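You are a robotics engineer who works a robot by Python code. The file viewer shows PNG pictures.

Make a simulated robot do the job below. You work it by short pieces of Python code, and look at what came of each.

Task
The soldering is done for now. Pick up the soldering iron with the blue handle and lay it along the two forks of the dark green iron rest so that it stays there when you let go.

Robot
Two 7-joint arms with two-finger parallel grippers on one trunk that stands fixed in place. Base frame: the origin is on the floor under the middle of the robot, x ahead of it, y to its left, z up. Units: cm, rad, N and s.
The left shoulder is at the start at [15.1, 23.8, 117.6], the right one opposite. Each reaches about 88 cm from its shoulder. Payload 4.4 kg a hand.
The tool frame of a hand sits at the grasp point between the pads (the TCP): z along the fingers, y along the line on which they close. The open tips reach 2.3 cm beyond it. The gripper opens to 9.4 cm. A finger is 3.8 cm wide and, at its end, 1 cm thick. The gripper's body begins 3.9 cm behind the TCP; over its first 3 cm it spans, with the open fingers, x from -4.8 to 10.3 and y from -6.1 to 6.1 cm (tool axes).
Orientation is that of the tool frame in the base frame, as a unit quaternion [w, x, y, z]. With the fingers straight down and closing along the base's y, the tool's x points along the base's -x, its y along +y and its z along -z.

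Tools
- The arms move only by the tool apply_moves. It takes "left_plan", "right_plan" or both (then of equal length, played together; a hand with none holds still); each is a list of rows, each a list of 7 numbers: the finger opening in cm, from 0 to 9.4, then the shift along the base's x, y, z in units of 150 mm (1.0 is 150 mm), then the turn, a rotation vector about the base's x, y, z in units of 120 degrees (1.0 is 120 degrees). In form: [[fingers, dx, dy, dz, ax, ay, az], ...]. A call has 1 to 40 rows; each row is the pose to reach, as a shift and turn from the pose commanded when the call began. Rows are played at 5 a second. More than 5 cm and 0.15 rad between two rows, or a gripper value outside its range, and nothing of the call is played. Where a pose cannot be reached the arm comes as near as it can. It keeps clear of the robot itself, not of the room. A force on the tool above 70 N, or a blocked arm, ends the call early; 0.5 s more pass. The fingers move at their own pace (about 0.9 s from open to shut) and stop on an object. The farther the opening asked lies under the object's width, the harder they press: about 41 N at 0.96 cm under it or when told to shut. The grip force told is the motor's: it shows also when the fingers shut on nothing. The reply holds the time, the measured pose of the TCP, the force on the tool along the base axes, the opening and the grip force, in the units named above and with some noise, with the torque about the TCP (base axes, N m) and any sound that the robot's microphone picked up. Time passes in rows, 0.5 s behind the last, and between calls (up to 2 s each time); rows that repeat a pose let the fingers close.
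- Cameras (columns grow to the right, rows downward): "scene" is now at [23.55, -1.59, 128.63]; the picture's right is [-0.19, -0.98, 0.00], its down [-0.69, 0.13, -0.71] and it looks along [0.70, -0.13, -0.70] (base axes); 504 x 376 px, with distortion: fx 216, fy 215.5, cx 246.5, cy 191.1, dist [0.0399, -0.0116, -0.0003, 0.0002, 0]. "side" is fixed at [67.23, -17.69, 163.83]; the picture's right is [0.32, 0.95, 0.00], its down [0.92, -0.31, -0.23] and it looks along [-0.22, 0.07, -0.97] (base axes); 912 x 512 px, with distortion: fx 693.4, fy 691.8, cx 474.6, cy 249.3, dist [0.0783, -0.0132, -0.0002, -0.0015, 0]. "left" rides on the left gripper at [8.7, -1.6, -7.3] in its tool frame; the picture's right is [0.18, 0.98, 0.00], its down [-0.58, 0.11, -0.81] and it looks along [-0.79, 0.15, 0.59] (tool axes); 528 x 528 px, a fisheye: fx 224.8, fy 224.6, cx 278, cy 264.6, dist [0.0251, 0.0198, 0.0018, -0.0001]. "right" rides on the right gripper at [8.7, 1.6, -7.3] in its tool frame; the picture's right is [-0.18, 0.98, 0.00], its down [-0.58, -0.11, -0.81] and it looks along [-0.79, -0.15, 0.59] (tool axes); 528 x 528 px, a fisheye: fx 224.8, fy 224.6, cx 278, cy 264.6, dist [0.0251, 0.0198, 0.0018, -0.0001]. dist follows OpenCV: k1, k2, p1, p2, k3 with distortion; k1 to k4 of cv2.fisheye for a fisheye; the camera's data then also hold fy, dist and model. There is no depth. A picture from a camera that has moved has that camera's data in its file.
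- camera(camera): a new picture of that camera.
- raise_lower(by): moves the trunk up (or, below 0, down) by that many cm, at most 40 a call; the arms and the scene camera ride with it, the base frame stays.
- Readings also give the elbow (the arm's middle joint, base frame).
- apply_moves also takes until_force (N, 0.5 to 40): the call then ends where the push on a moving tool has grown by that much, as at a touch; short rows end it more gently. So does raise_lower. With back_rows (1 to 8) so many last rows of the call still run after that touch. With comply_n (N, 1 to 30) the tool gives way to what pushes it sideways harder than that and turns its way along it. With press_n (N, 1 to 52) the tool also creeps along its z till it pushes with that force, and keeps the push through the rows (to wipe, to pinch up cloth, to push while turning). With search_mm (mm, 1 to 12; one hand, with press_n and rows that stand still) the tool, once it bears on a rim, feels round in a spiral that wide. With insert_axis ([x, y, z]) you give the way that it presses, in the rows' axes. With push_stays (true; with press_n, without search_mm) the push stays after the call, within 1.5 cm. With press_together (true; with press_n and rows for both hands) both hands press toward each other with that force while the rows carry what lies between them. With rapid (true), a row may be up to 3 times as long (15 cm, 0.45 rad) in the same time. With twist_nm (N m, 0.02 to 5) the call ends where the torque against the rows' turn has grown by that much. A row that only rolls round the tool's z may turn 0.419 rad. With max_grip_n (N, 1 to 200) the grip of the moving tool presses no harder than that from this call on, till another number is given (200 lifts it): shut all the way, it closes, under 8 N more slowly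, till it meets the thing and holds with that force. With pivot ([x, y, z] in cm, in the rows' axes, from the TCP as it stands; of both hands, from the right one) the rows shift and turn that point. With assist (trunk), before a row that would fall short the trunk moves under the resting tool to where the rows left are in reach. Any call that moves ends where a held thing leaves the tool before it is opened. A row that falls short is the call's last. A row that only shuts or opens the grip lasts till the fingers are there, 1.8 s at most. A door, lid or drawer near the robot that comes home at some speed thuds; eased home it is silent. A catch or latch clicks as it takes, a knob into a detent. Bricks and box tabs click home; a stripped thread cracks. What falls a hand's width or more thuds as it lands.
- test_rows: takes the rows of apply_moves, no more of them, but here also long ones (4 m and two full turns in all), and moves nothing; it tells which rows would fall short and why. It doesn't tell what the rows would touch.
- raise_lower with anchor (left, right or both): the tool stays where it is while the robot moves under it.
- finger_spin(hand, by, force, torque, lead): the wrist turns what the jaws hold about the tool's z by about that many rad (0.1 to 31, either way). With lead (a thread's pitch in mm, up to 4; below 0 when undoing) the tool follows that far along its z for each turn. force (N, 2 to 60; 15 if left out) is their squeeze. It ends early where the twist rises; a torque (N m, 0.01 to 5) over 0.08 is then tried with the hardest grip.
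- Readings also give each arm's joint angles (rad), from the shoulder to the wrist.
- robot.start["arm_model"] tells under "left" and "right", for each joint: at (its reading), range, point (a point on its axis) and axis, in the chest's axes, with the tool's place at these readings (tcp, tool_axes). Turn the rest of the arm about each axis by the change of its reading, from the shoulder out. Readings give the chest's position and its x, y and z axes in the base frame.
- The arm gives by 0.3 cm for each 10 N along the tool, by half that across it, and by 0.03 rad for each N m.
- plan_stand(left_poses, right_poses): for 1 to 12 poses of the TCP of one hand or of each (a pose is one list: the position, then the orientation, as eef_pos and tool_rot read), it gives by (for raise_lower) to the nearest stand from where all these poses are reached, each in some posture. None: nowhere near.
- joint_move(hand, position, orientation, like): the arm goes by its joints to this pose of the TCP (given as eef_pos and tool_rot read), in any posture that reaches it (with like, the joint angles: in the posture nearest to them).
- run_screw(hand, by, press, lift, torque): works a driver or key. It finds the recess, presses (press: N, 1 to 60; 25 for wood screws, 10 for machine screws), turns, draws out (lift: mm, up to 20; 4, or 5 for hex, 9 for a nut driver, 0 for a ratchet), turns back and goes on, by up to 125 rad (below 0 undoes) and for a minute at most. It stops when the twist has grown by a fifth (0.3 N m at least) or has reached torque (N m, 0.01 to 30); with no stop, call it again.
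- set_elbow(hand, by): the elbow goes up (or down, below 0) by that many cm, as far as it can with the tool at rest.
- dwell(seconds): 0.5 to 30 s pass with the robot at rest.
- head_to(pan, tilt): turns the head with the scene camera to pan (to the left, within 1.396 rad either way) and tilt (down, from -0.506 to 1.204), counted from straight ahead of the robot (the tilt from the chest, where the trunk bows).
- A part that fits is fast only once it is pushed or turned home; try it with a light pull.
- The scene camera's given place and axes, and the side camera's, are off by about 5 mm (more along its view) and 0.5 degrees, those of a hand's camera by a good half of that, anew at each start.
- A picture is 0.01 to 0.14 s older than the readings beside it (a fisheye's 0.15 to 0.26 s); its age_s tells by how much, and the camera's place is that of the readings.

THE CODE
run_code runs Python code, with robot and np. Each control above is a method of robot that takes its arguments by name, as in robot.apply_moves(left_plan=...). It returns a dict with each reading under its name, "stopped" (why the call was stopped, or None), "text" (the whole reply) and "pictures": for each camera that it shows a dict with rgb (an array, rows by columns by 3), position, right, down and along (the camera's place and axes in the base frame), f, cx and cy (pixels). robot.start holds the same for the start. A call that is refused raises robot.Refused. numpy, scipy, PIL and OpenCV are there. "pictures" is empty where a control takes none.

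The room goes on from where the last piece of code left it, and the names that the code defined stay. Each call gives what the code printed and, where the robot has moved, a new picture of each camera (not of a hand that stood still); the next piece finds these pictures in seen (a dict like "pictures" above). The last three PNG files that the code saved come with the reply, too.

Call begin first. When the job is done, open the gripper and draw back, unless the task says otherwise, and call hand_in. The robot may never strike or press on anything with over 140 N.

Request:
begin()

```text
The code runs in /workdir/runs/start0.
time: 0.0
left_eef_pos: [45.84, 2.71, 102.93]
left_tool_rot: [0.0, -0.001, 1.0, 0.0]
left_ft_force: [-0.4, -0.8, -0.3]
left_moment: [-0.01, 0.01, -0.01]
left_gripper_width: 9.4
left_gripper_force: 0.0
left_joint angles: [1.607, 0.771, -1.089, 2.238, 1.557, -1.712, 1.791]
left_elbow: [50.34, 36.79, 114.36]
right_eef_pos: [41.58, -36.58, 107.43]
right_tool_rot: [0.0, 0.001, 1.0, 0.0]
right_ft_force: [0.3, 0.5, 1.1]
right_moment: [0.01, -0.01, -0.01]
right_gripper_width: 9.4
right_gripper_force: 0.0
right_joint angles: [0.171, 1.635, 0.367, 2.4, 1.785, -1.691, 0.908]
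right_elbow: [18.08, -61.43, 119.05]
trunk travel left (down, up): [-17.5, 21.3]
chest position: [10.56, -0.02, 116.66]
chest axes: [[0.9576, -0.0002, -0.2881], [0.0002, 1.0, 0.0], [0.2881, -0.0001, 0.9576]]
head pan, tilt: [-0.188, 0.777]
at 0 s; pictures: scene, right, left, side
```

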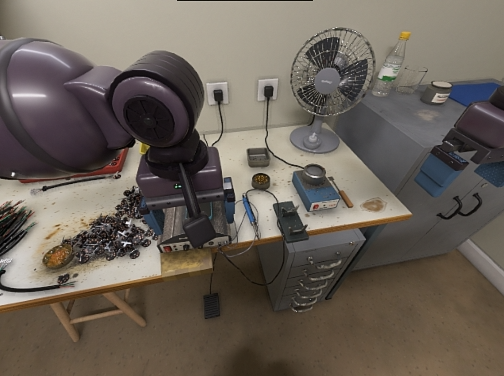

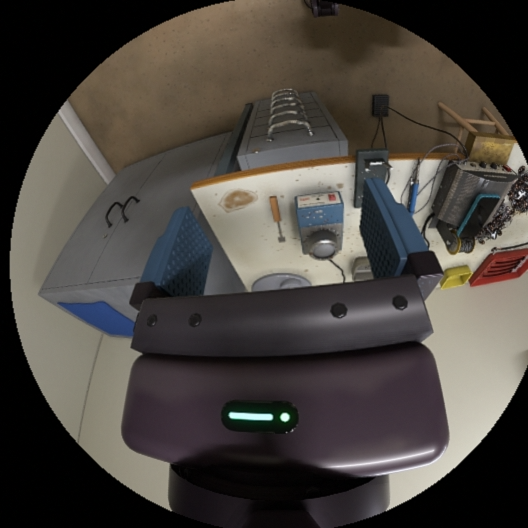

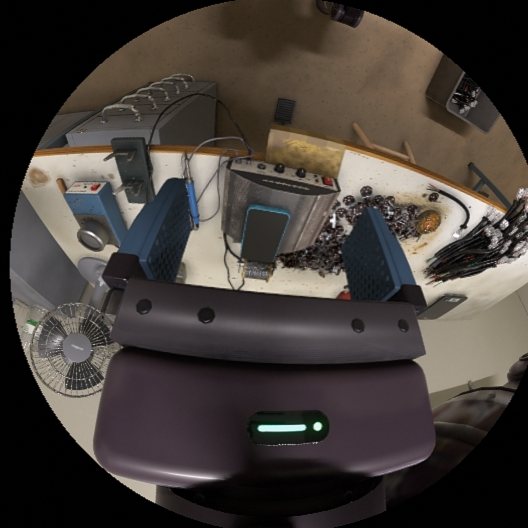

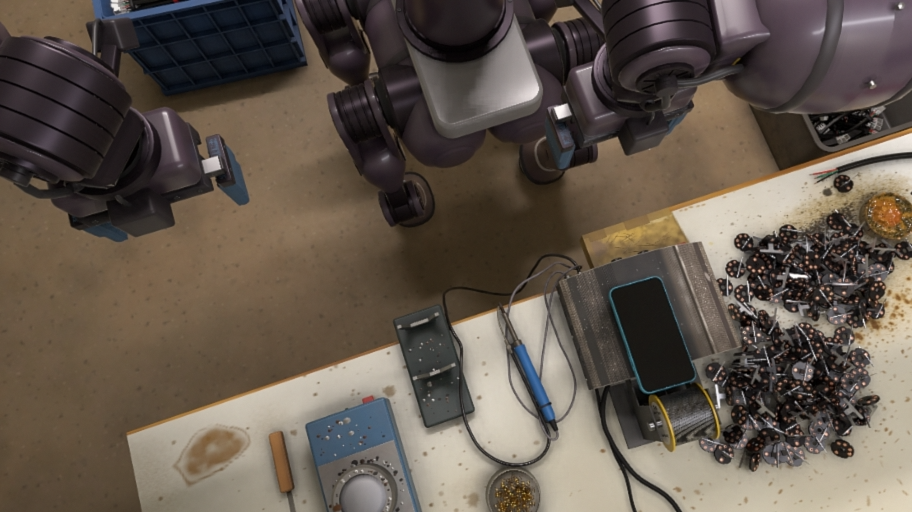

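```python
from PIL import Image
import cv2, os
print(robot.start.keys())
P=robot.start['pictures']
for k,v in P.items():
    print(k,{a:(b if a!='rgb' else b.shape) for a,b in v.items()})
def crop(p,box,s,name):
    im=Image.fromarray(p['rgb']).crop(box)
    im=im.resize((im.width*s,im.height*s),Image.BICUBIC); im.save(name)
crop(P['side'],(370,230,630,512),4,'a.png')
crop(P['scene'],(200,140,360,300),6,'b.png')
crop(P['left'],(80,80,280,260),5,'c.png')
print(robot.start['arm_model'])
```

```text
dict_keys(['stopped', 'text', 'time', 'left_eef_pos', 'left_tool_rot', 'left_ft_force', 'left_moment', 'left_gripper_width', 'left_gripper_force', 'left_joint angles', 'left_elbow', 'right_eef_pos', 'right_tool_rot', 'right_ft_force', 'right_moment', 'right_gripper_width', 'right_gripper_force', 'right_joint angles', 'right_elbow', 'trunk travel left (down, up)', 'chest position', 'chest axes', 'head pan, tilt', 'pictures', 'arm_model'])
scene {'position': array([ 23.55,  -1.59, 128.63]), 'right': array([-0.1883, -0.9821,  0.    ]), 'down': array([-0.6879,  0.1319, -0.7137]), 'along': array([ 0.7009, -0.1344, -0.7004]), 'f': 216.0, 'cx': 246.5, 'cy': 191.1, 'fy': 215.5, 'dist': array([ 0.0399, -0.0116, -0.0003,  0.0002,  0.    ]), 'model': 'radial', 'age_s': 0.113, 'rgb': (376, 504, 3)}
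right {'position': array([ 32.88, -34.84, 114.83]), 'right': array([ 0.1845,  0.9829, -0.0025]), 'down': array([ 0.5827, -0.1074,  0.8056]), 'along': array([ 0.7915, -0.1501, -0.5924]), 'f': 224.8, 'cx': 278.0, 'cy': 264.6, 'fy': 224.6, 'dist': array([ 0.0251,  0.0198,  0.0018, -0.0001]), 'model': 'fisheye', 'age_s': 0.214, 'rgb': (528, 528, 3)}
left {'position': array([ 37.08,   1.  , 110.3 ]), 'right': array([-1.847e-01,  9.828e-01,  8.000e-04]), 'down': array([0.5825, 0.1089, 0.8055]), 'along': array([ 0.7916,  0.1492, -0.5926]), 'f': 224.8, 'cx': 278.0, 'cy': 264.6, 'fy': 224.6, 'dist': array([ 0.0251,  0.0198,  0.0018, -0.0001]), 'model': 'fisheye', 'age_s': 0.233, 'rgb': (528, 528, 3)}
side {'position': array([ 67.23, -17.69, 163.83]), 'right': array([0.3194, 0.9476, 0.    ]), 'down': array([ 0.9213, -0.3106, -0.2341]), 'along': array([-0.2218,  0.0748, -0.9722]), 'f': 693.4, 'cx': 474.6, 'cy': 249.3, 'fy': 691.8, 'dist': array([ 0.0783, -0.0132, -0.0002, -0.0015,  0.    ]), 'model': 'radial', 'age_s': 0.095, 'rgb': (512, 912, 3)}
{'left': {'at': [1.60832, 0.77161, -1.08943, 2.23681, 1.55753, -1.71217, 1.79036], 'range': [[-1.15192, 2.96706], [-0.40143, 2.56563], [-2.56563, 2.56563], [0.03491, 2.51327], [-2.86234, 2.86234], [-2.00713, 2.00713], [-3.00197, 3.00197]], 'point': [[2.0, 17.08, 0.0], [4.18, 23.81, 2.17], [14.18, 28.57, 4.03], [38.73, 36.85, 9.09], [38.97, 25.47, 10.75], [33.16, 2.76, 12.46], [34.74, 2.76, 7.19]], 'axis': [[0.0, -0.9553, -0.2955], [-0.0374, -0.2953, 0.9547], [-0.8903, -0.4241, -0.1661], [0.2433, -0.1346, -0.9606], [0.2473, 0.9662, -0.0727], [-0.9346, 0.2181, -0.2811], [-0.2881, 0.0001, 0.9576]], 'slides': [False, False, False, False, False, False, False], 'tcp': [37.83, 2.76, -3.06], 'tool_axes': [[-0.9576, 0.0002, -0.2881], [0.0002, 1.0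, 0.0], [0.2881, -0.0001, -0.9576]]}, 'right': {'at': [0.17157, 1.63625, 0.36722, 2.40035, 1.78477, -1.69105, 0.9074], 'range': [[-1.15192, 2.96706], [-0.40143, 2.56563], [-2.56563, 2.56563], [0.03491, 2.51327], [-2.86234, 2.86234], [-2.00713, 2.00713], [-3.00197, 3.00197]], 'point': [[2.0, -17.08, 0.0], [2.37, -24.47, 0.03], [2.82, -35.67, 0.8], [6.58, -61.57, 4.2], [14.78, -54.9, 8.74], [27.74, -36.52, 15.58], [29.32, -36.52, 10.31]], 'axis': [[0.0, -0.9553, 0.2955], [-0.9853, -0.0505, -0.1631], [0.0397, -0.9969, 0.0686], [-0.5087, 0.0389, 0.8601], [0.5515, 0.7819, 0.2907], [0.7541, -0.6163, 0.2271], [0.288, -0.0005, -0.9576]], 'slides': [False, False, False, False, False, False, False], 'tcp': [32.4, -36.53, 0.06], 'tool_axes': [[-0.9576, 0.0006, -0.288], [0.0007, 1.0, -0.0003], [0.288, -0.0005, -0.9576]]}}
at 0 s; pictures: a.png, b.png, c.png
```

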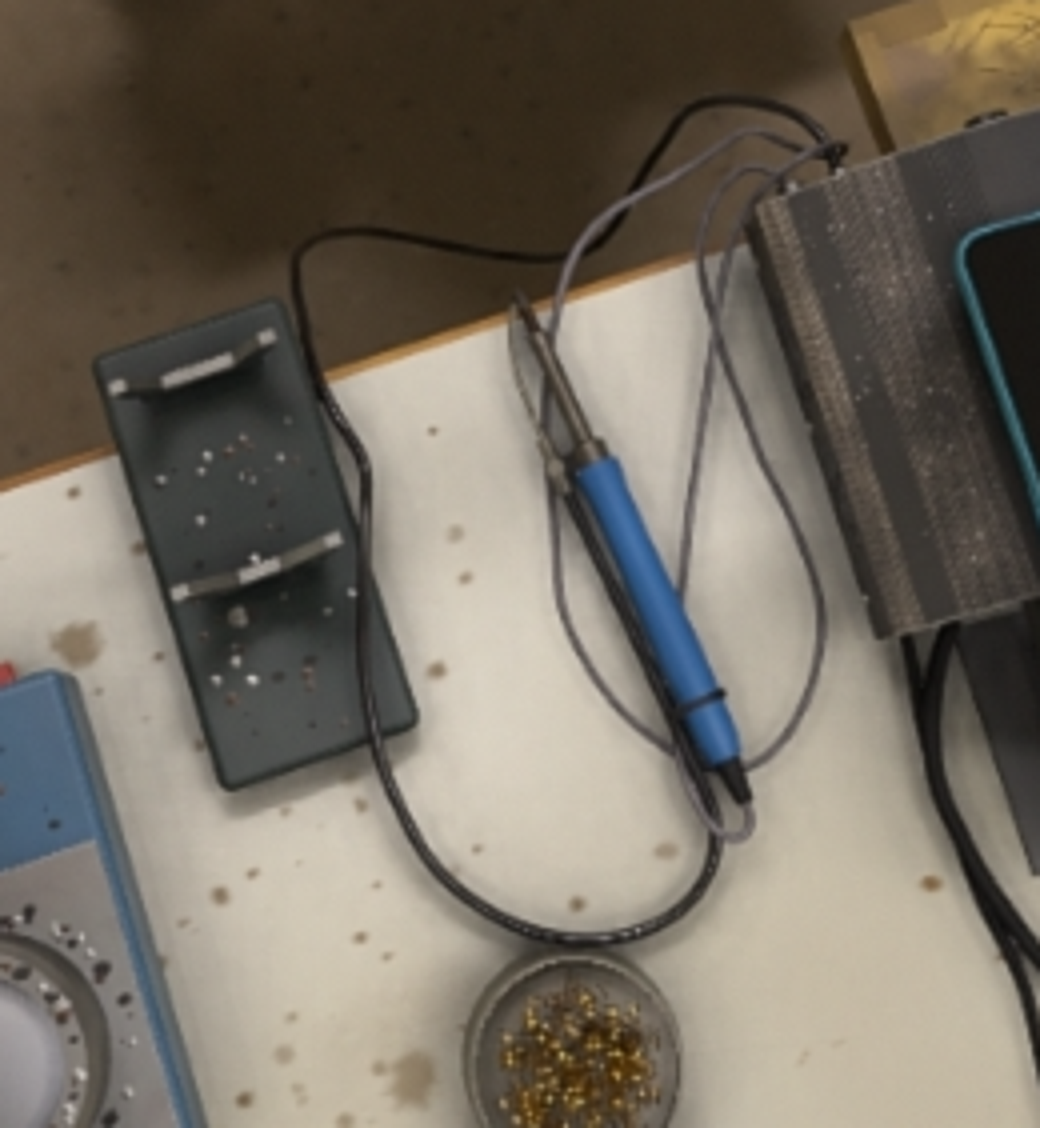

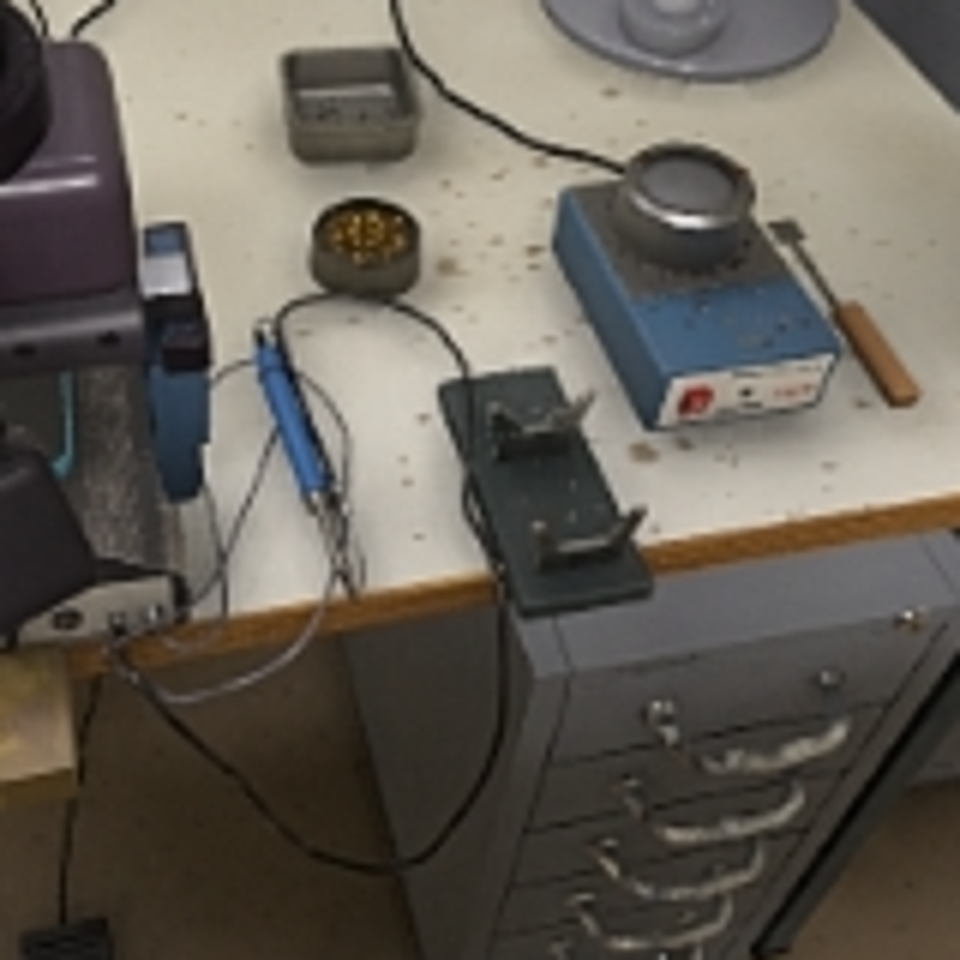

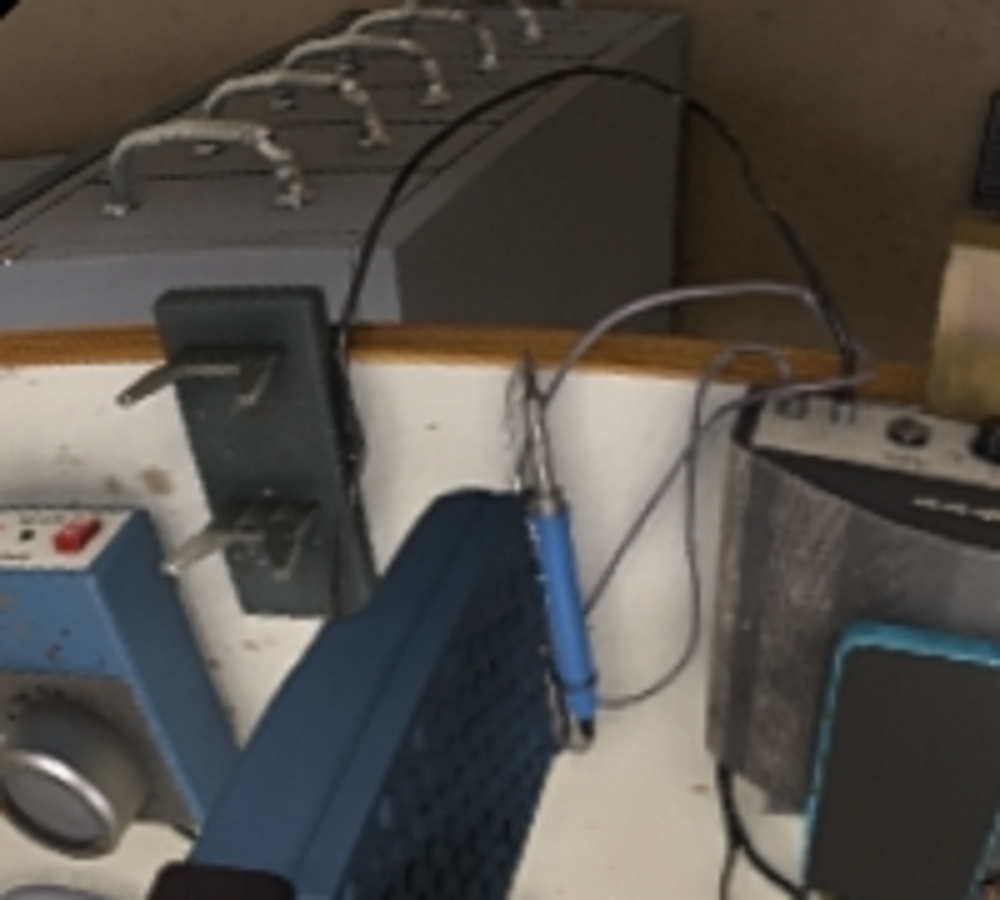

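```python
from scipy.spatial.transform import Rotation as Rot
np.set_printoptions(precision=2,suppress=True)
def K(p): return np.array([[p['f'],0,p['cx']],[0,p['fy'],p['cy']],[0,0,1.]])
def ray(p,uv):
    uv=np.array(uv,float).reshape(1,1,2)
    if p['model']=='fisheye': n=cv2.fisheye.undistortPoints(uv,K(p),np.array(p['dist'],float))[0,0]
    else: n=cv2.undistortPoints(uv,K(p),np.array(p['dist'],float))[0,0]
    d=n[0]*p['right']+n[1]*p['down']+p['along']
    return np.array(p['position'],float),d/np.linalg.norm(d)
def proj(p,X):
    X=np.array(X,float).reshape(-1,3)-p['position']
    C=np.stack([X@p['right'],X@p['down'],X@p['along']],1)
    if p['model']=='fisheye':
        r=np.hypot(C[:,0],C[:,1]); th=np.arctan2(r,C[:,2]); k=p['dist']
        td=th*(1+k[0]*th**2+k[1]*th**4+k[2]*th**6+k[3]*th**8)
        return np.stack([p['f']*td*C[:,0]/r+p['cx'],p['fy']*td*C[:,1]/r+p['cy']],1)
    return cv2.projectPoints(C,np.zeros(3),np.zeros(3),K(p),np.array(p['dist'],float))[0][:,0]
def tri(obs):
    A=np.zeros((3,3));b=np.zeros(3);rs=[]
    for p,uv in obs:
        o,d=ray(p,uv);M=np.eye(3)-np.outer(d,d);A+=M;b+=M@o;rs.append((o,M))
    X=np.linalg.solve(A,b)
    return X,np.array([np.linalg.norm(M@(X-o)) for o,M in rs])
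def atz(p,uv,z):
    o,d=ray(p,uv);return o+d*(z-o[2])/d[2]
def un(box,s): return lambda u,v:(box[0]+(u+.5)/s-.5,box[1]+(v+.5)/s-.5)
a=un((370,230),4);b=un((200,140),6);c=un((80,80),5)
S,C,L=P['side'],P['scene'],P['left']
pts={'tip':[(S,a(518,293)),(C,b(355,598)),(L,c(527,352))],
'hfront':[(S,a(598,465)),(C,b(316,492)),(L,c(548,517))],
'hback':[(S,a(722,760)),(C,b(265,345)),(L,c(581,718))],
'f1R':[(S,a(117,387)),(C,b(637,513)),(L,c(124,400))],
'f1L':[(S,a(267,338)),(C,b(540,527)),(L,c(243,402))],
'f2R':[(S,a(180,593)),(C,b(590,396)),(L,c(172,568))],
'f2L':[(S,a(333,540)),(C,b(494,408)),(L,c(281,574))],
'baseNR':[(S,a(96,358)),(C,b(652,583)),(L,c(158,303))],
'baseNL':[(S,a(280,297)),(C,b(522,603)),(L,c(320,297))],
'baseFR':[(S,a(225,788)),(C,b(553,368)),(L,c(243,612))],
'spot':[(S,a(433,431)),(C,b(418,537)),(L,c(431,427))],
'stain':[(S,a(76,643)),(C,b(645,452)),(L,c(153,482))],
}
for k,v in pts.items(): print(k,*tri(v))
```

```text
tip [ 54.74 -10.79  77.41] [0.57 0.74 0.99]
hfront [ 60.75 -10.27  77.86] [0.53 0.63 0.83]
hback [70.31 -9.64 78.31] [0.4  0.77 0.91]
f1R [ 54.18 -23.26  81.72] [0.53 0.57 0.81]
f1L [ 54.22 -18.7   81.81] [0.61 0.59 0.8 ]
f2R [ 60.61 -23.32  82.2 ] [0.54 0.69 0.83]
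f2L [ 60.61 -18.67  82.33] [0.55 0.67 0.88]
baseNR [ 52.57 -23.85  78.24] [0.54 0.76 0.89]
baseNL [ 52.63 -17.81  78.07] [0.45 0.84 0.96]
baseFR [ 66.15 -24.08  78.07] [0.61 0.74 0.92]
spot [ 57.96 -14.7   76.87] [0.56 0.62 0.87]
stain [ 60.56 -27.1   77.16] [0.6  0.73 0.93]
at 0 s; pictures: none, as the robot has not moved
```

```python
last=robot.start
def q2R(q): return Rot.from_quat([q[1],q[2],q[3],q[0]])
def R2q(R): q=R.as_quat(); return [q[3],q[0],q[1],q[2]]
R0=q2R([0,0,1,0])
cmd={h:[np.array(last[h+'_eef_pos'],float),q2R(last[h+'_tool_rot']),9.4] for h in('left','right')}
def rows(h,pos=None,R=None,g=None,step=3.0,astep=0.1,n=None,hold=0):
    p0,r0,g0=cmd[h]
    pos=p0 if pos is None else np.array(pos,float); R=r0 if R is None else R; g=g0 if g is None else g
    d=pos-p0; rv=(R*r0.inv()).as_rotvec()
    if n is None: n=int(max(1,np.ceil(np.linalg.norm(d)/step),np.ceil(np.linalg.norm(rv)/astep)))
    out=[[g,*(d*i/n/15),*(rv*i/n/np.radians(120))] for i in range(1,n+1)]
    out+= [out[-1]]*hold
    return [[float(x) for x in r] for r in out],(pos,R,g)
def show(r,h):
    print(h,'pos',r[h+'_eef_pos'],'rot',r[h+'_tool_rot'],'F',r[h+'_ft_force'],'M',r[h+'_moment'],'w',r[h+'_gripper_width'],r[h+'_gripper_force'],'elbow',r[h+'_elbow'],'stopped',r['stopped'])
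def go(h,pos=None,R=None,g=None,step=3.0,astep=0.1,n=None,hold=0,**kw):
    global last
    pl,new=rows(h,pos,R,g,step,astep,n,hold)
    r=robot.apply_moves(**{h+'_plan':pl},**kw); last=r
    if r['stopped']: 
        cmd[h]=[np.array(r[h+'_eef_pos'],float),q2R(r[h+'_tool_rot']),new[2]]; print(r['text'])
    else: cmd[h]=list(new)
    show(r,h); return r
def test(h,pos=None,R=None,**k):
    pl,_=rows(h,pos,R,**k); print(robot.test_rows(**{h+'_plan':pl})['text'])
# station corners
print(atz(S,a(750,235),77),atz(S,a(880,637),85))
print(tri([(S,a(880,637)),(L,c(712,748))]),tri([(S,a(760,205)),(L,c(737,443)),(C,b(180,578))]))
test('left',[44,20,105]); test('right',[54,-21,98])
r=go('left',[44,20,105])
r=go('right',[54,-21,98])
print(r['text'])
```

```text
[55.61 -2.71 77.  ] [68.47 -4.62 85.  ]
(array([68.5 , -3.91, 79.85]), array([0.15, 0.15])) (array([55.17, -3.14, 80.87]), array([0.41, 0.73, 0.53]))
every row is in reach
every row is in reach
left pos [44.07, 19.8, 104.82] rot [0.0, 0.0, 1.0, -0.001] F [0.8, 0.0, 0.2] M [0.03, 0.01, 0.03] w 9.4 0.1 elbow [37.44, 54.1, 118.4] stopped None
right pos [53.87, -20.96, 97.93] rot [0.0, 0.001, 1.0, -0.001] F [-0.2, 0.1, -0.7] M [0.0, -0.02, 0.0] w 9.4 0.0 elbow [39.01, -51.67, 108.56] stopped None
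time: 4.3
left_eef_pos: [43.97, 19.96, 104.92]
left_tool_rot: [0.001, -0.001, 1.0, 0.0]
left_ft_force: [0.4, -0.1, -0.6]
left_moment: [0.03, -0.01, 0.01]
left_gripper_width: 9.4
left_gripper_force: 0.0
left_joint angles: [1.414, 1.342, -0.904, 2.48, 1.691, -1.628, 1.471]
left_elbow: [37.33, 54.03, 118.99]
right_eef_pos: [53.87, -20.96, 97.93]
right_tool_rot: [0.0, 0.001, 1.0, -0.001]
right_ft_force: [-0.2, 0.1, -0.7]
right_moment: [0.0, -0.02, 0.0]
right_gripper_width: 9.4
right_gripper_force: 0.0
right_joint angles: [1.147, 1.126, -0.761, 2.162, 1.415, -1.751, 1.206]
right_elbow: [39.01, -51.67, 108.56]
right joints allow a turn about the tool's z of: [1.745, -4.189]
trunk travel left (down, up): [-17.5, 21.3]
chest position: [10.51, -0.04, 116.68]
chest axes: [[0.9578, 0.0001, -0.2874], [0.0, 1.0, 0.0002], [0.2874, -0.0002, 0.9578]]
head pan, tilt: [-0.188, 0.777]
at 4 s; pictures: scene, right, left, side
```

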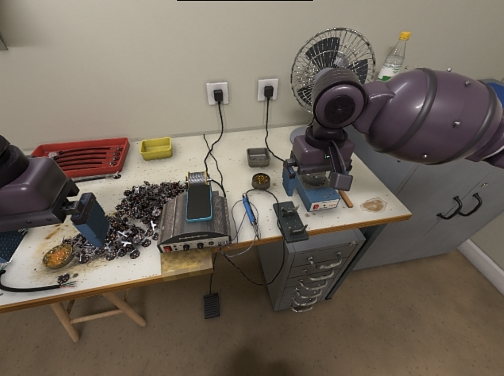

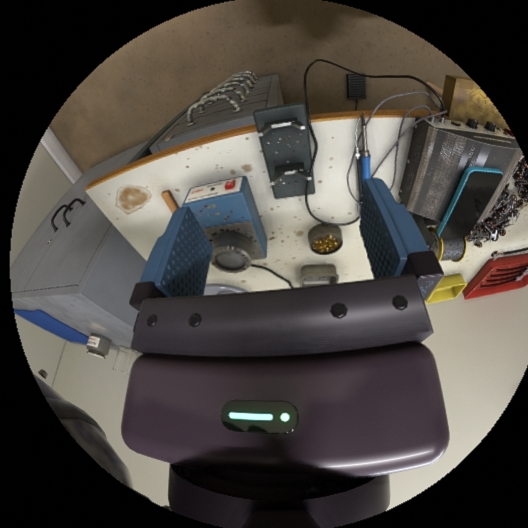

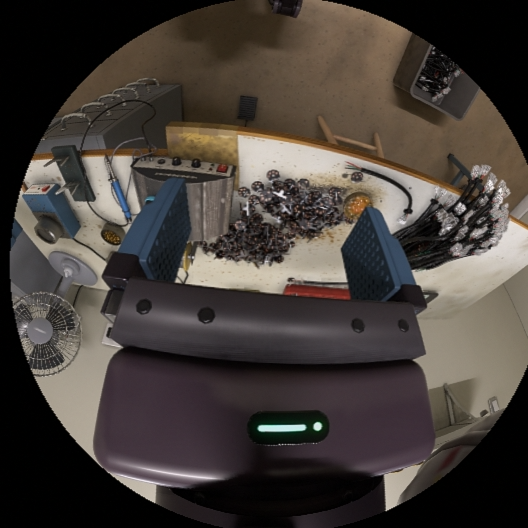

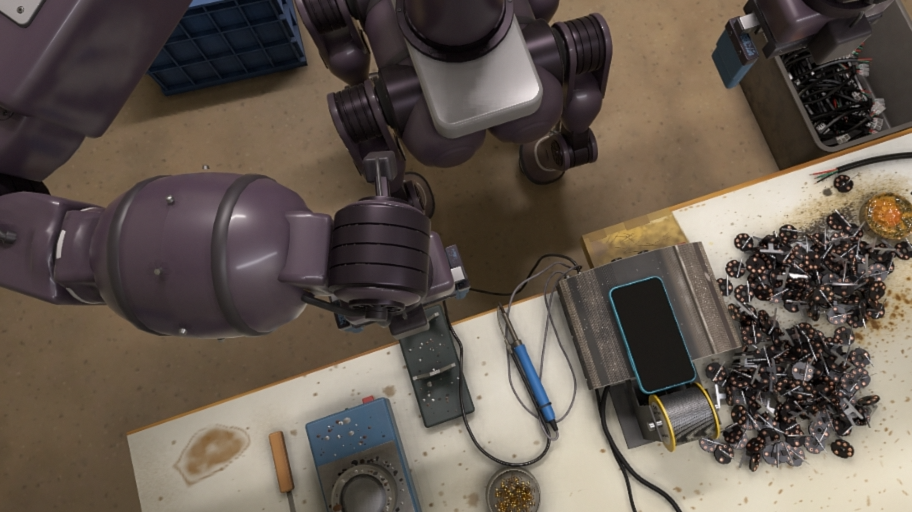

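```python
V=[seen['right']]
def snap(name='right'):
    robot.dwell(seconds=0.5)
    return robot.camera(camera=name)['pictures'][name]
go('right',[57,-21,90]); V.append(snap())
go('right',[60,-16,91]); V.append(snap())
go('right',[63,-11,91]); V.append(snap())
crop(V[1],(170,40,420,290),4,'a.png')
crop(V[2],(150,20,400,270),4,'b.png')
crop(V[3],(130,20,380,270),4,'c.png')
```

```text
right pos [56.96, -20.83, 90.0] rot [-0.001, 0.001, 1.0, 0.0] F [0.4, 0.6, 0.2] M [0.0, 0.04, -0.02] w 9.4 0.0 elbow [38.86, -50.32, 104.62] stopped None
right pos [60.15, -15.93, 91.2] rot [-0.001, 0.001, 1.0, -0.001] F [-0.1, 0.2, -0.6] M [0.01, 0.0, -0.01] w 9.4 0.0 elbow [42.51, -45.97, 104.01] stopped None
right pos [62.88, -10.95, 90.97] rot [-0.001, 0.001, 1.0, 0.0] F [0.0, -0.2, 0.2] M [-0.02, -0.01, -0.01] w 9.4 0.1 elbow [45.75, -40.73, 103.38] stopped None
at 9 s; pictures: scene, right, side, a.png, b.png, c.png
```

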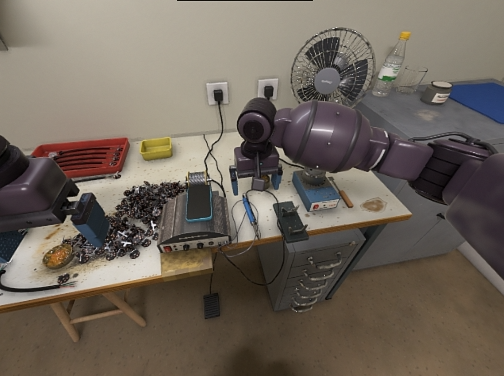

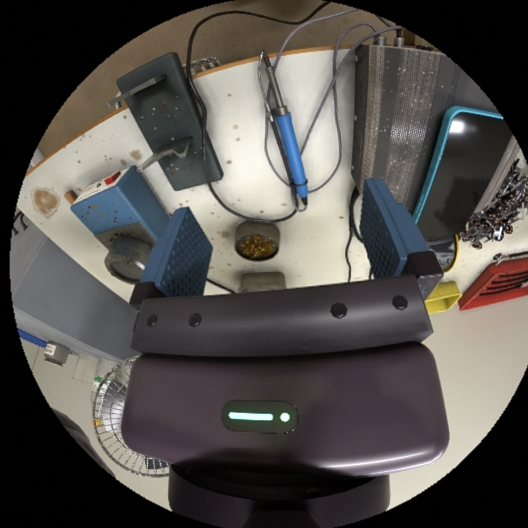

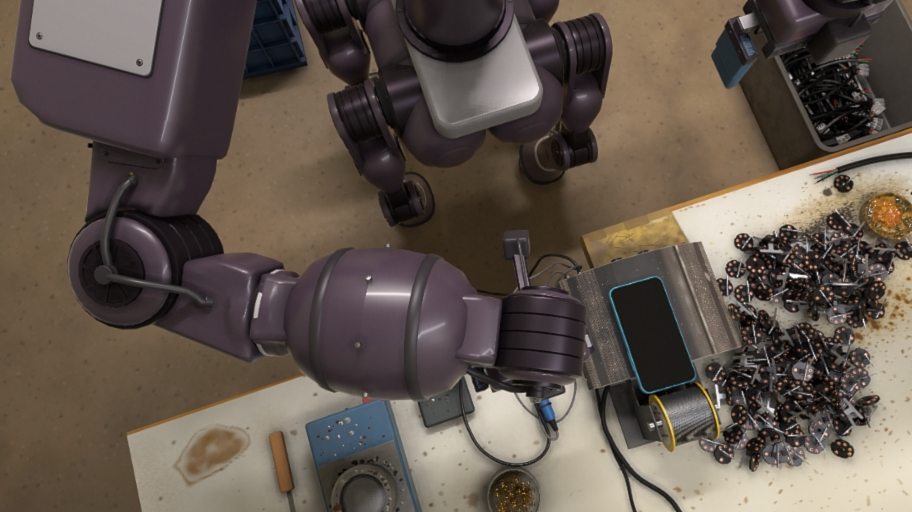

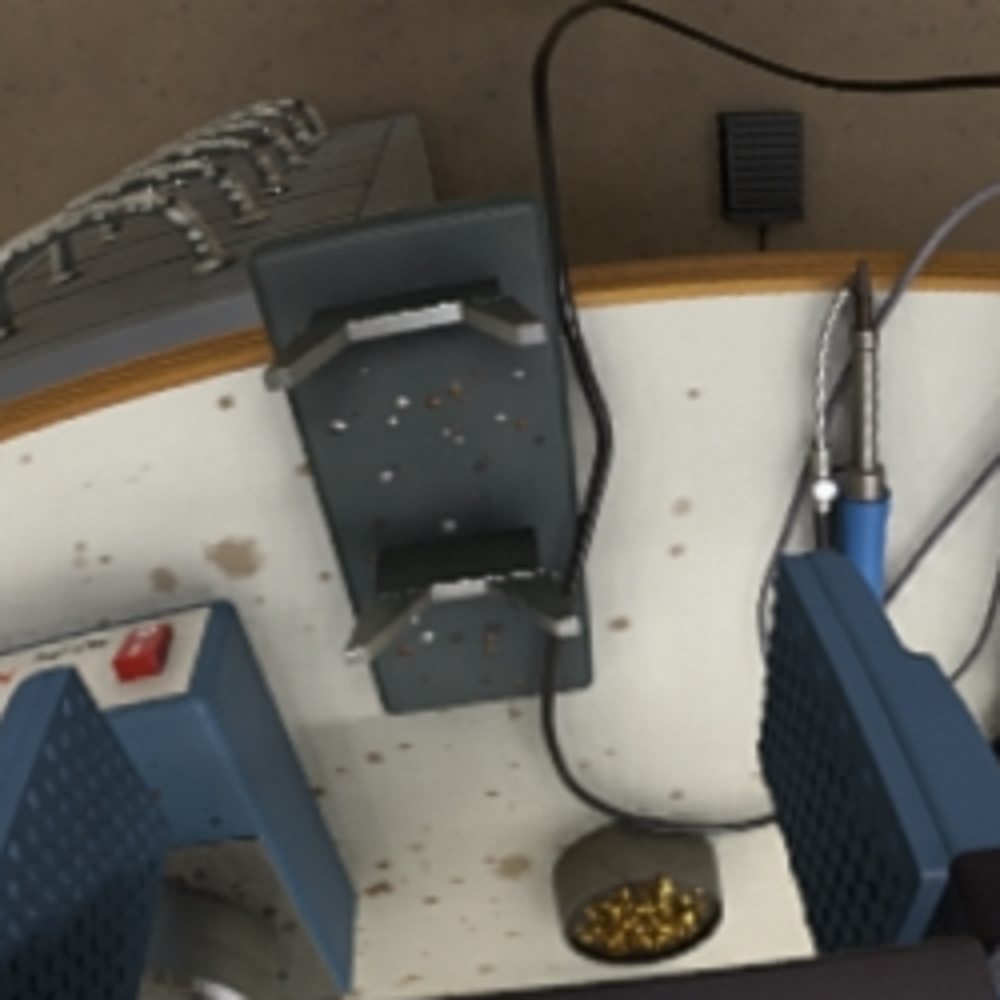

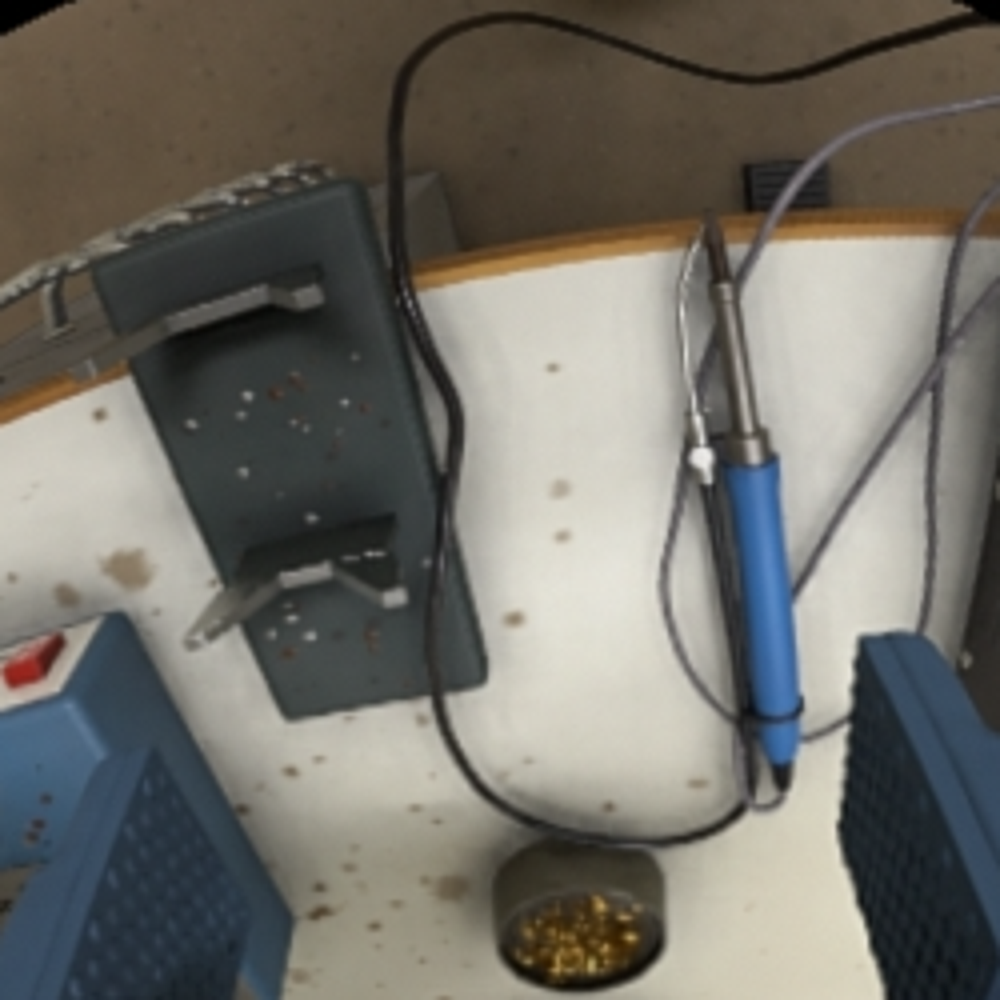

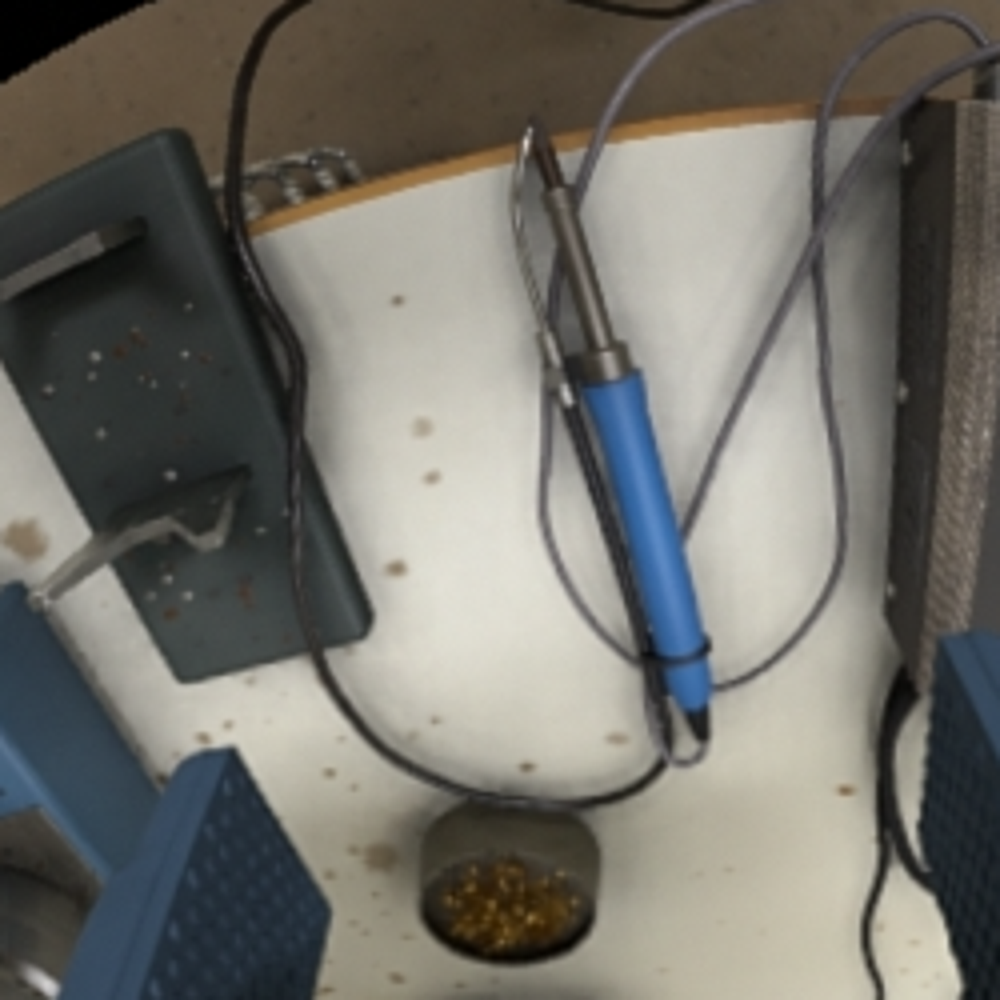

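```python
a1=un((170,40),4);a2=un((150,20),4);a3=un((130,20),4)
V1,V2,V3=V[1:4]
pts={'tip':[(V1,a1(862,262)),(V2,a2(709,210)),(V3,a3(535,118))],
'sleeve':[(V1,a1(866,333)),(V2,a2(722,286)),(V3,a3(558,190))],
'hfront':[(V1,a1(863,498)),(V2,a2(751,462)),(V3,a3(612,381))],
'tie':[(V2,a2(776,712)),(V3,a3(680,655))],
'hback':[(V2,a2(781,758)),(V3,a3(692,705))],
'end':[(V2,a2(783,787)),(V3,a3(700,738))],
'clamp':[(V1,a1(824,490)),(V2,a2(702,460)),(V3,a3(560,385))],
'f1R':[(V1,a1(276,379)),(V2,a2(86,368))],
'f1L':[(V1,a1(530,333)),(V2,a2(308,295)),(V3,a3(112,236))],
'f1bR':[(V1,a1(350,329)),(V2,a2(165,324))],
'f1bL':[(V1,a1(461,312)),(V2,a2(268,294))],
'f2R':[(V1,a1(357,655)),(V2,a2(194,642)),(V3,a3(37,600))],
'f2L':[(V1,a1(566,626)),(V2,a2(394,597)),(V3,a3(208,542))],
'f2bR':[(V1,a1(432,592)),(V2,a2(281,580))],
'f2bL':[(V1,a1(487,586)),(V2,a2(330,571)),(V3,a3(170,520))],
'baseNR':[(V1,a1(252,258)),(V2,a2(94,265))],
'baseNL':[(V1,a1(538,200)),(V2,a2(357,182)),(V3,a3(175,133))],
'baseFR':[(V1,a1(387,712)),(V2,a2(287,718)),(V3,a3(182,682))],
'baseFL':[(V1,a1(590,685)),(V2,a2(484,682)),(V3,a3(366,635))],
'spot':[(V1,a1(693,394)),(V2,a2(552,368)),(V3,a3(397,300))],
'spot2':[(V1,a1(618,624)),(V2,a2(514,619)),(V3,a3(396,568))],
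'spot3':[(V1,a1(676,550)),(V2,a2(562,536)),(V3,a3(432,477))],
'stain':[(V1,a1(235,556)),(V2,a2(128,568)),(V3,a3(25,540))],
'blob':[(V1,a1(449,525)),(V2,a2(312,517)),(V3,a3(170,474))],
}
T={}
for k,v in pts.items():
    T[k],e=tri(v); print(k,T[k],e)
```

```text
tip [ 54.19 -10.49  76.4 ] [0.02 0.06 0.04]
sleeve [ 55.87 -10.37  76.65] [0.02 0.11 0.11]
hfront [ 60.39 -10.02  76.74] [0.06 0.03 0.06]
tie [68.33 -9.46 76.86] [0.01 0.01]
hback [69.93 -9.33 77.15] [0.02 0.02]
end [71.19 -9.23 77.13] [0.01 0.01]
clamp [ 60.21 -11.19  76.7 ] [0.06 0.07 0.03]
f1R [ 53.91 -23.24  80.58] [0.03 0.03]
f1L [ 53.93 -18.45  80.27] [0.11 0.16 0.21]
f1bR [ 53.77 -21.92  79.04] [0.05 0.05]
f1bL [ 53.86 -19.69  78.92] [0.03 0.03]
f2R [ 60.17 -23.12  81.55] [0.01 0.04 0.03]
f2L [ 60.25 -18.5   81.47] [0.01 0.02 0.01]
f2bR [ 60.25 -21.47  79.43] [0. 0.]
f2bL [ 60.11 -20.14  79.71] [0.   0.06 0.06]
baseNR [ 52.2  -23.83  77.02] [0.02 0.02]
baseNL [ 52.22 -17.73  76.77] [0.02 0.05 0.03]
baseFR [ 65.85 -23.88  77.  ] [0.05 0.03 0.04]
baseFL [ 65.78 -17.8   77.08] [0.02 0.02 0.03]
spot [ 57.53 -14.47  75.97] [0.01 0.06 0.06]
spot2 [ 64.58 -16.73  75.86] [0.03 0.02 0.05]
spot3 [ 62.21 -14.98  75.85] [0.02 0.03 0.05]
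stain [ 60.27 -27.03  75.84] [0.01 0.03 0.02]
blob [ 59.67 -20.91  77.34] [0.03 0.03 0.04]
at 9 s; pictures: none, as the robot has not moved
```

```python
crop(V[2],(330,20,528,270),4,'a.png')
crop(V[3],(330,20,528,270),4,'b.png')
crop(seen['scene'],(150,120,320,270),6,'c.png')
```

```text
at 9 s; pictures: a.png, b.png, c.png
```

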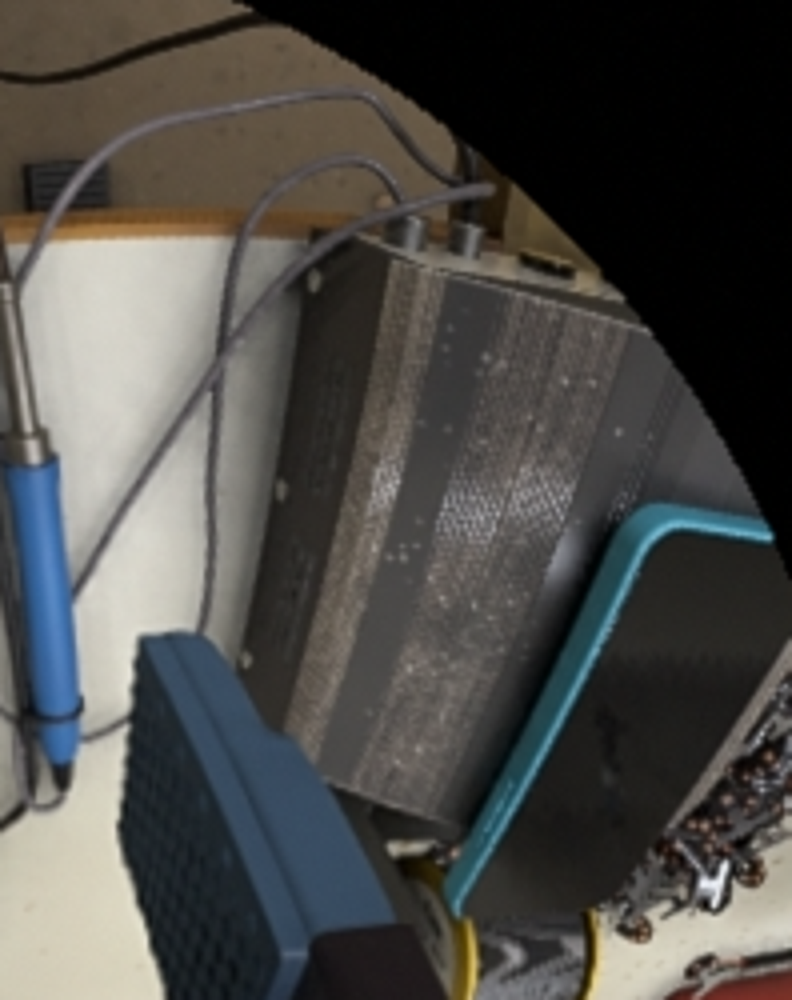

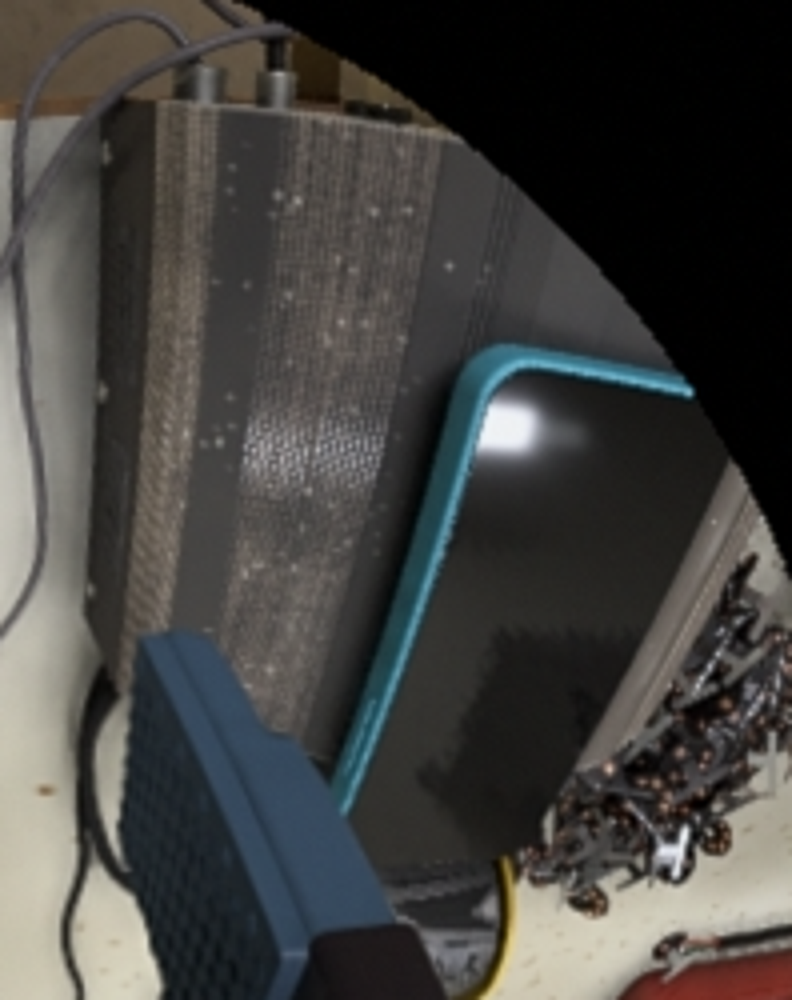

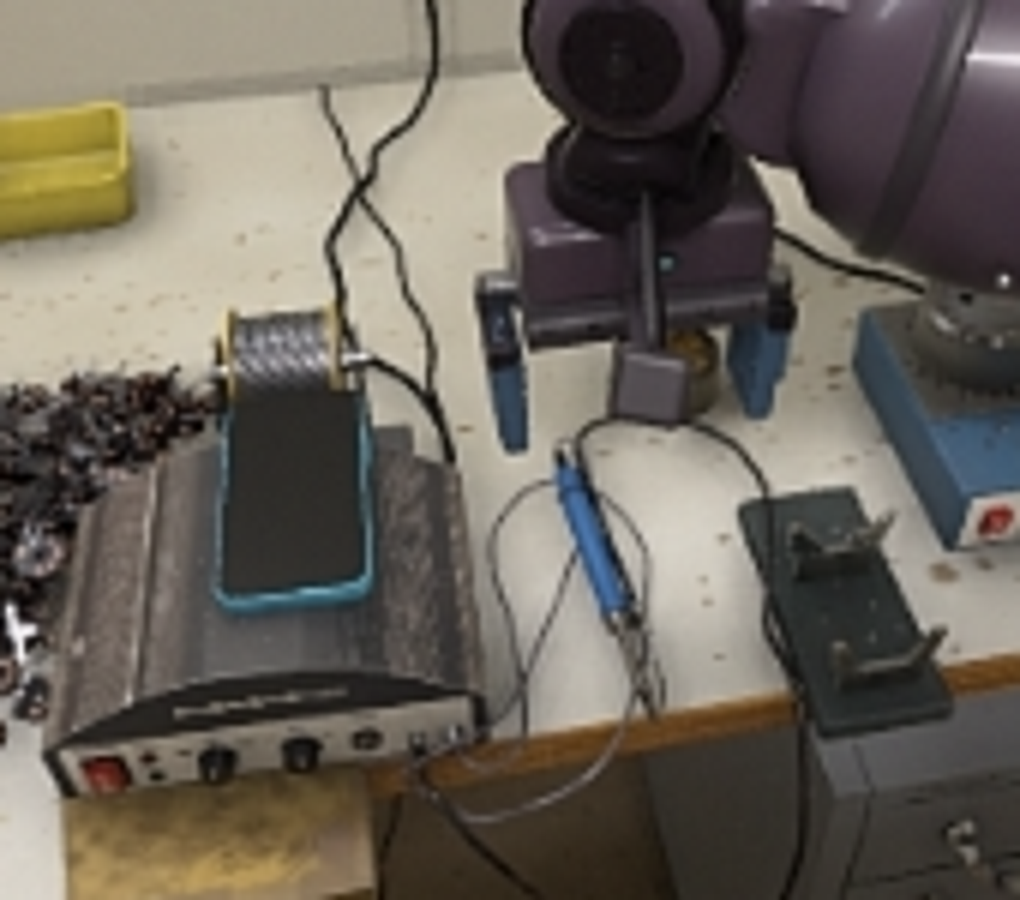

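```python
u=un((330,20),4)
for k,(p2,p3) in {'screw':((281,489),(102,391)),'cornerTop':((388,254),(157,103)),'edge2':((447,275),(222,104)),'spark':((618,432),(449,266)),'phone':((650,520),(490,362)),'spark2':((487,357),(280,196))}.items():
    print(k,*tri([(V2,u(*p2)),(V3,u(*p3))]))
# iron axis
yaw=np.arctan2(T['end'][1]-T['tip'][1],T['end'][0]-T['tip'][0]); print(np.degrees(yaw))
def axis_y(s): return np.interp(s,[T['hfront'][0],T['hback'][0]],[T['hfront'][1],T['hback'][1]])
Rg=Rot.from_euler('z',yaw-np.radians(0.7))*R0
gx=64.2; gy=axis_y(gx)-0.27
print(gx,gy)
print(robot.plan_stand(right_poses=[[gx,gy,78.6,*R2q(Rg)],[57,-20.8,82,*R2q(R0)]])['text'])
go('right',[gx,gy,84],Rg,g=4.2,step=2,hold=3)
r=robot.dwell(seconds=5); print(r['text'])
V4=snap()
crop(V4,(150,20,400,290),4,'a.png')
```

```text
screw [61.45 -3.23 76.71] [0.05 0.05]
cornerTop [54.72 -2.77 79.46] [0.02 0.02]
edge2 [54.75 -2.07 80.72] [0.09 0.09]
spark [57.08  1.43 82.79] [0.06 0.06]
phone [58.3   1.55 84.31] [0.03 0.03]
spark2 [56.27 -1.15 81.25] [0.05 0.05]
4.2439761378217025
64.2 -10.013647124803182
by: 0.0
right pos [64.01, -9.94, 83.91] rot [-0.002, -0.031, 1.0, 0.0] F [0.1, 0.3, 1.0] M [0.0, 0.03, -0.01] w 4.2 0.1 elbow [45.23, -38.82, 100.87] stopped None
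time: 15.0
left_eef_pos: [44.0, 19.97, 104.88]
left_tool_rot: [0.0, -0.001, 1.0, 0.0]
left_ft_force: [-0.1, 0.2, 0.3]
left_mean force: [0.06, 0.02, 0.0]
left_moment: [0.01, 0.02, -0.02]
left_gripper_width: 9.4
left_gripper_force: 0.1
left_joint angles: [1.415, 1.342, -0.902, 2.48, 1.691, -1.628, 1.473]
left_elbow: [37.71, 53.91, 118.85]
right_eef_pos: [64.01, -9.94, 83.94]
right_tool_rot: [-0.002, -0.031, 1.0, 0.0]
right_ft_force: [-0.2, -0.4, 0.2]
right_mean force: [0.21, -0.14, -0.07]
right_moment: [0.0, -0.03, 0.01]
right_gripper_width: 4.2
right_gripper_force: 0.1
right_joint angles: [1.215, 0.707, -0.997, 1.634, 1.129, -1.599, 1.018]
right_elbow: [45.4, -38.83, 100.62]
trunk travel left (down, up): [-17.5, 21.3]
chest position: [10.57, -0.02, 116.65]
chest axes: [[0.9574, 0.0, -0.2886], [0.0, 1.0, 0.0], [0.2886, 0.0, 0.9574]]
head pan, tilt: [-0.188, 0.777]
at 16 s; pictures: scene, right, side, a.png
```

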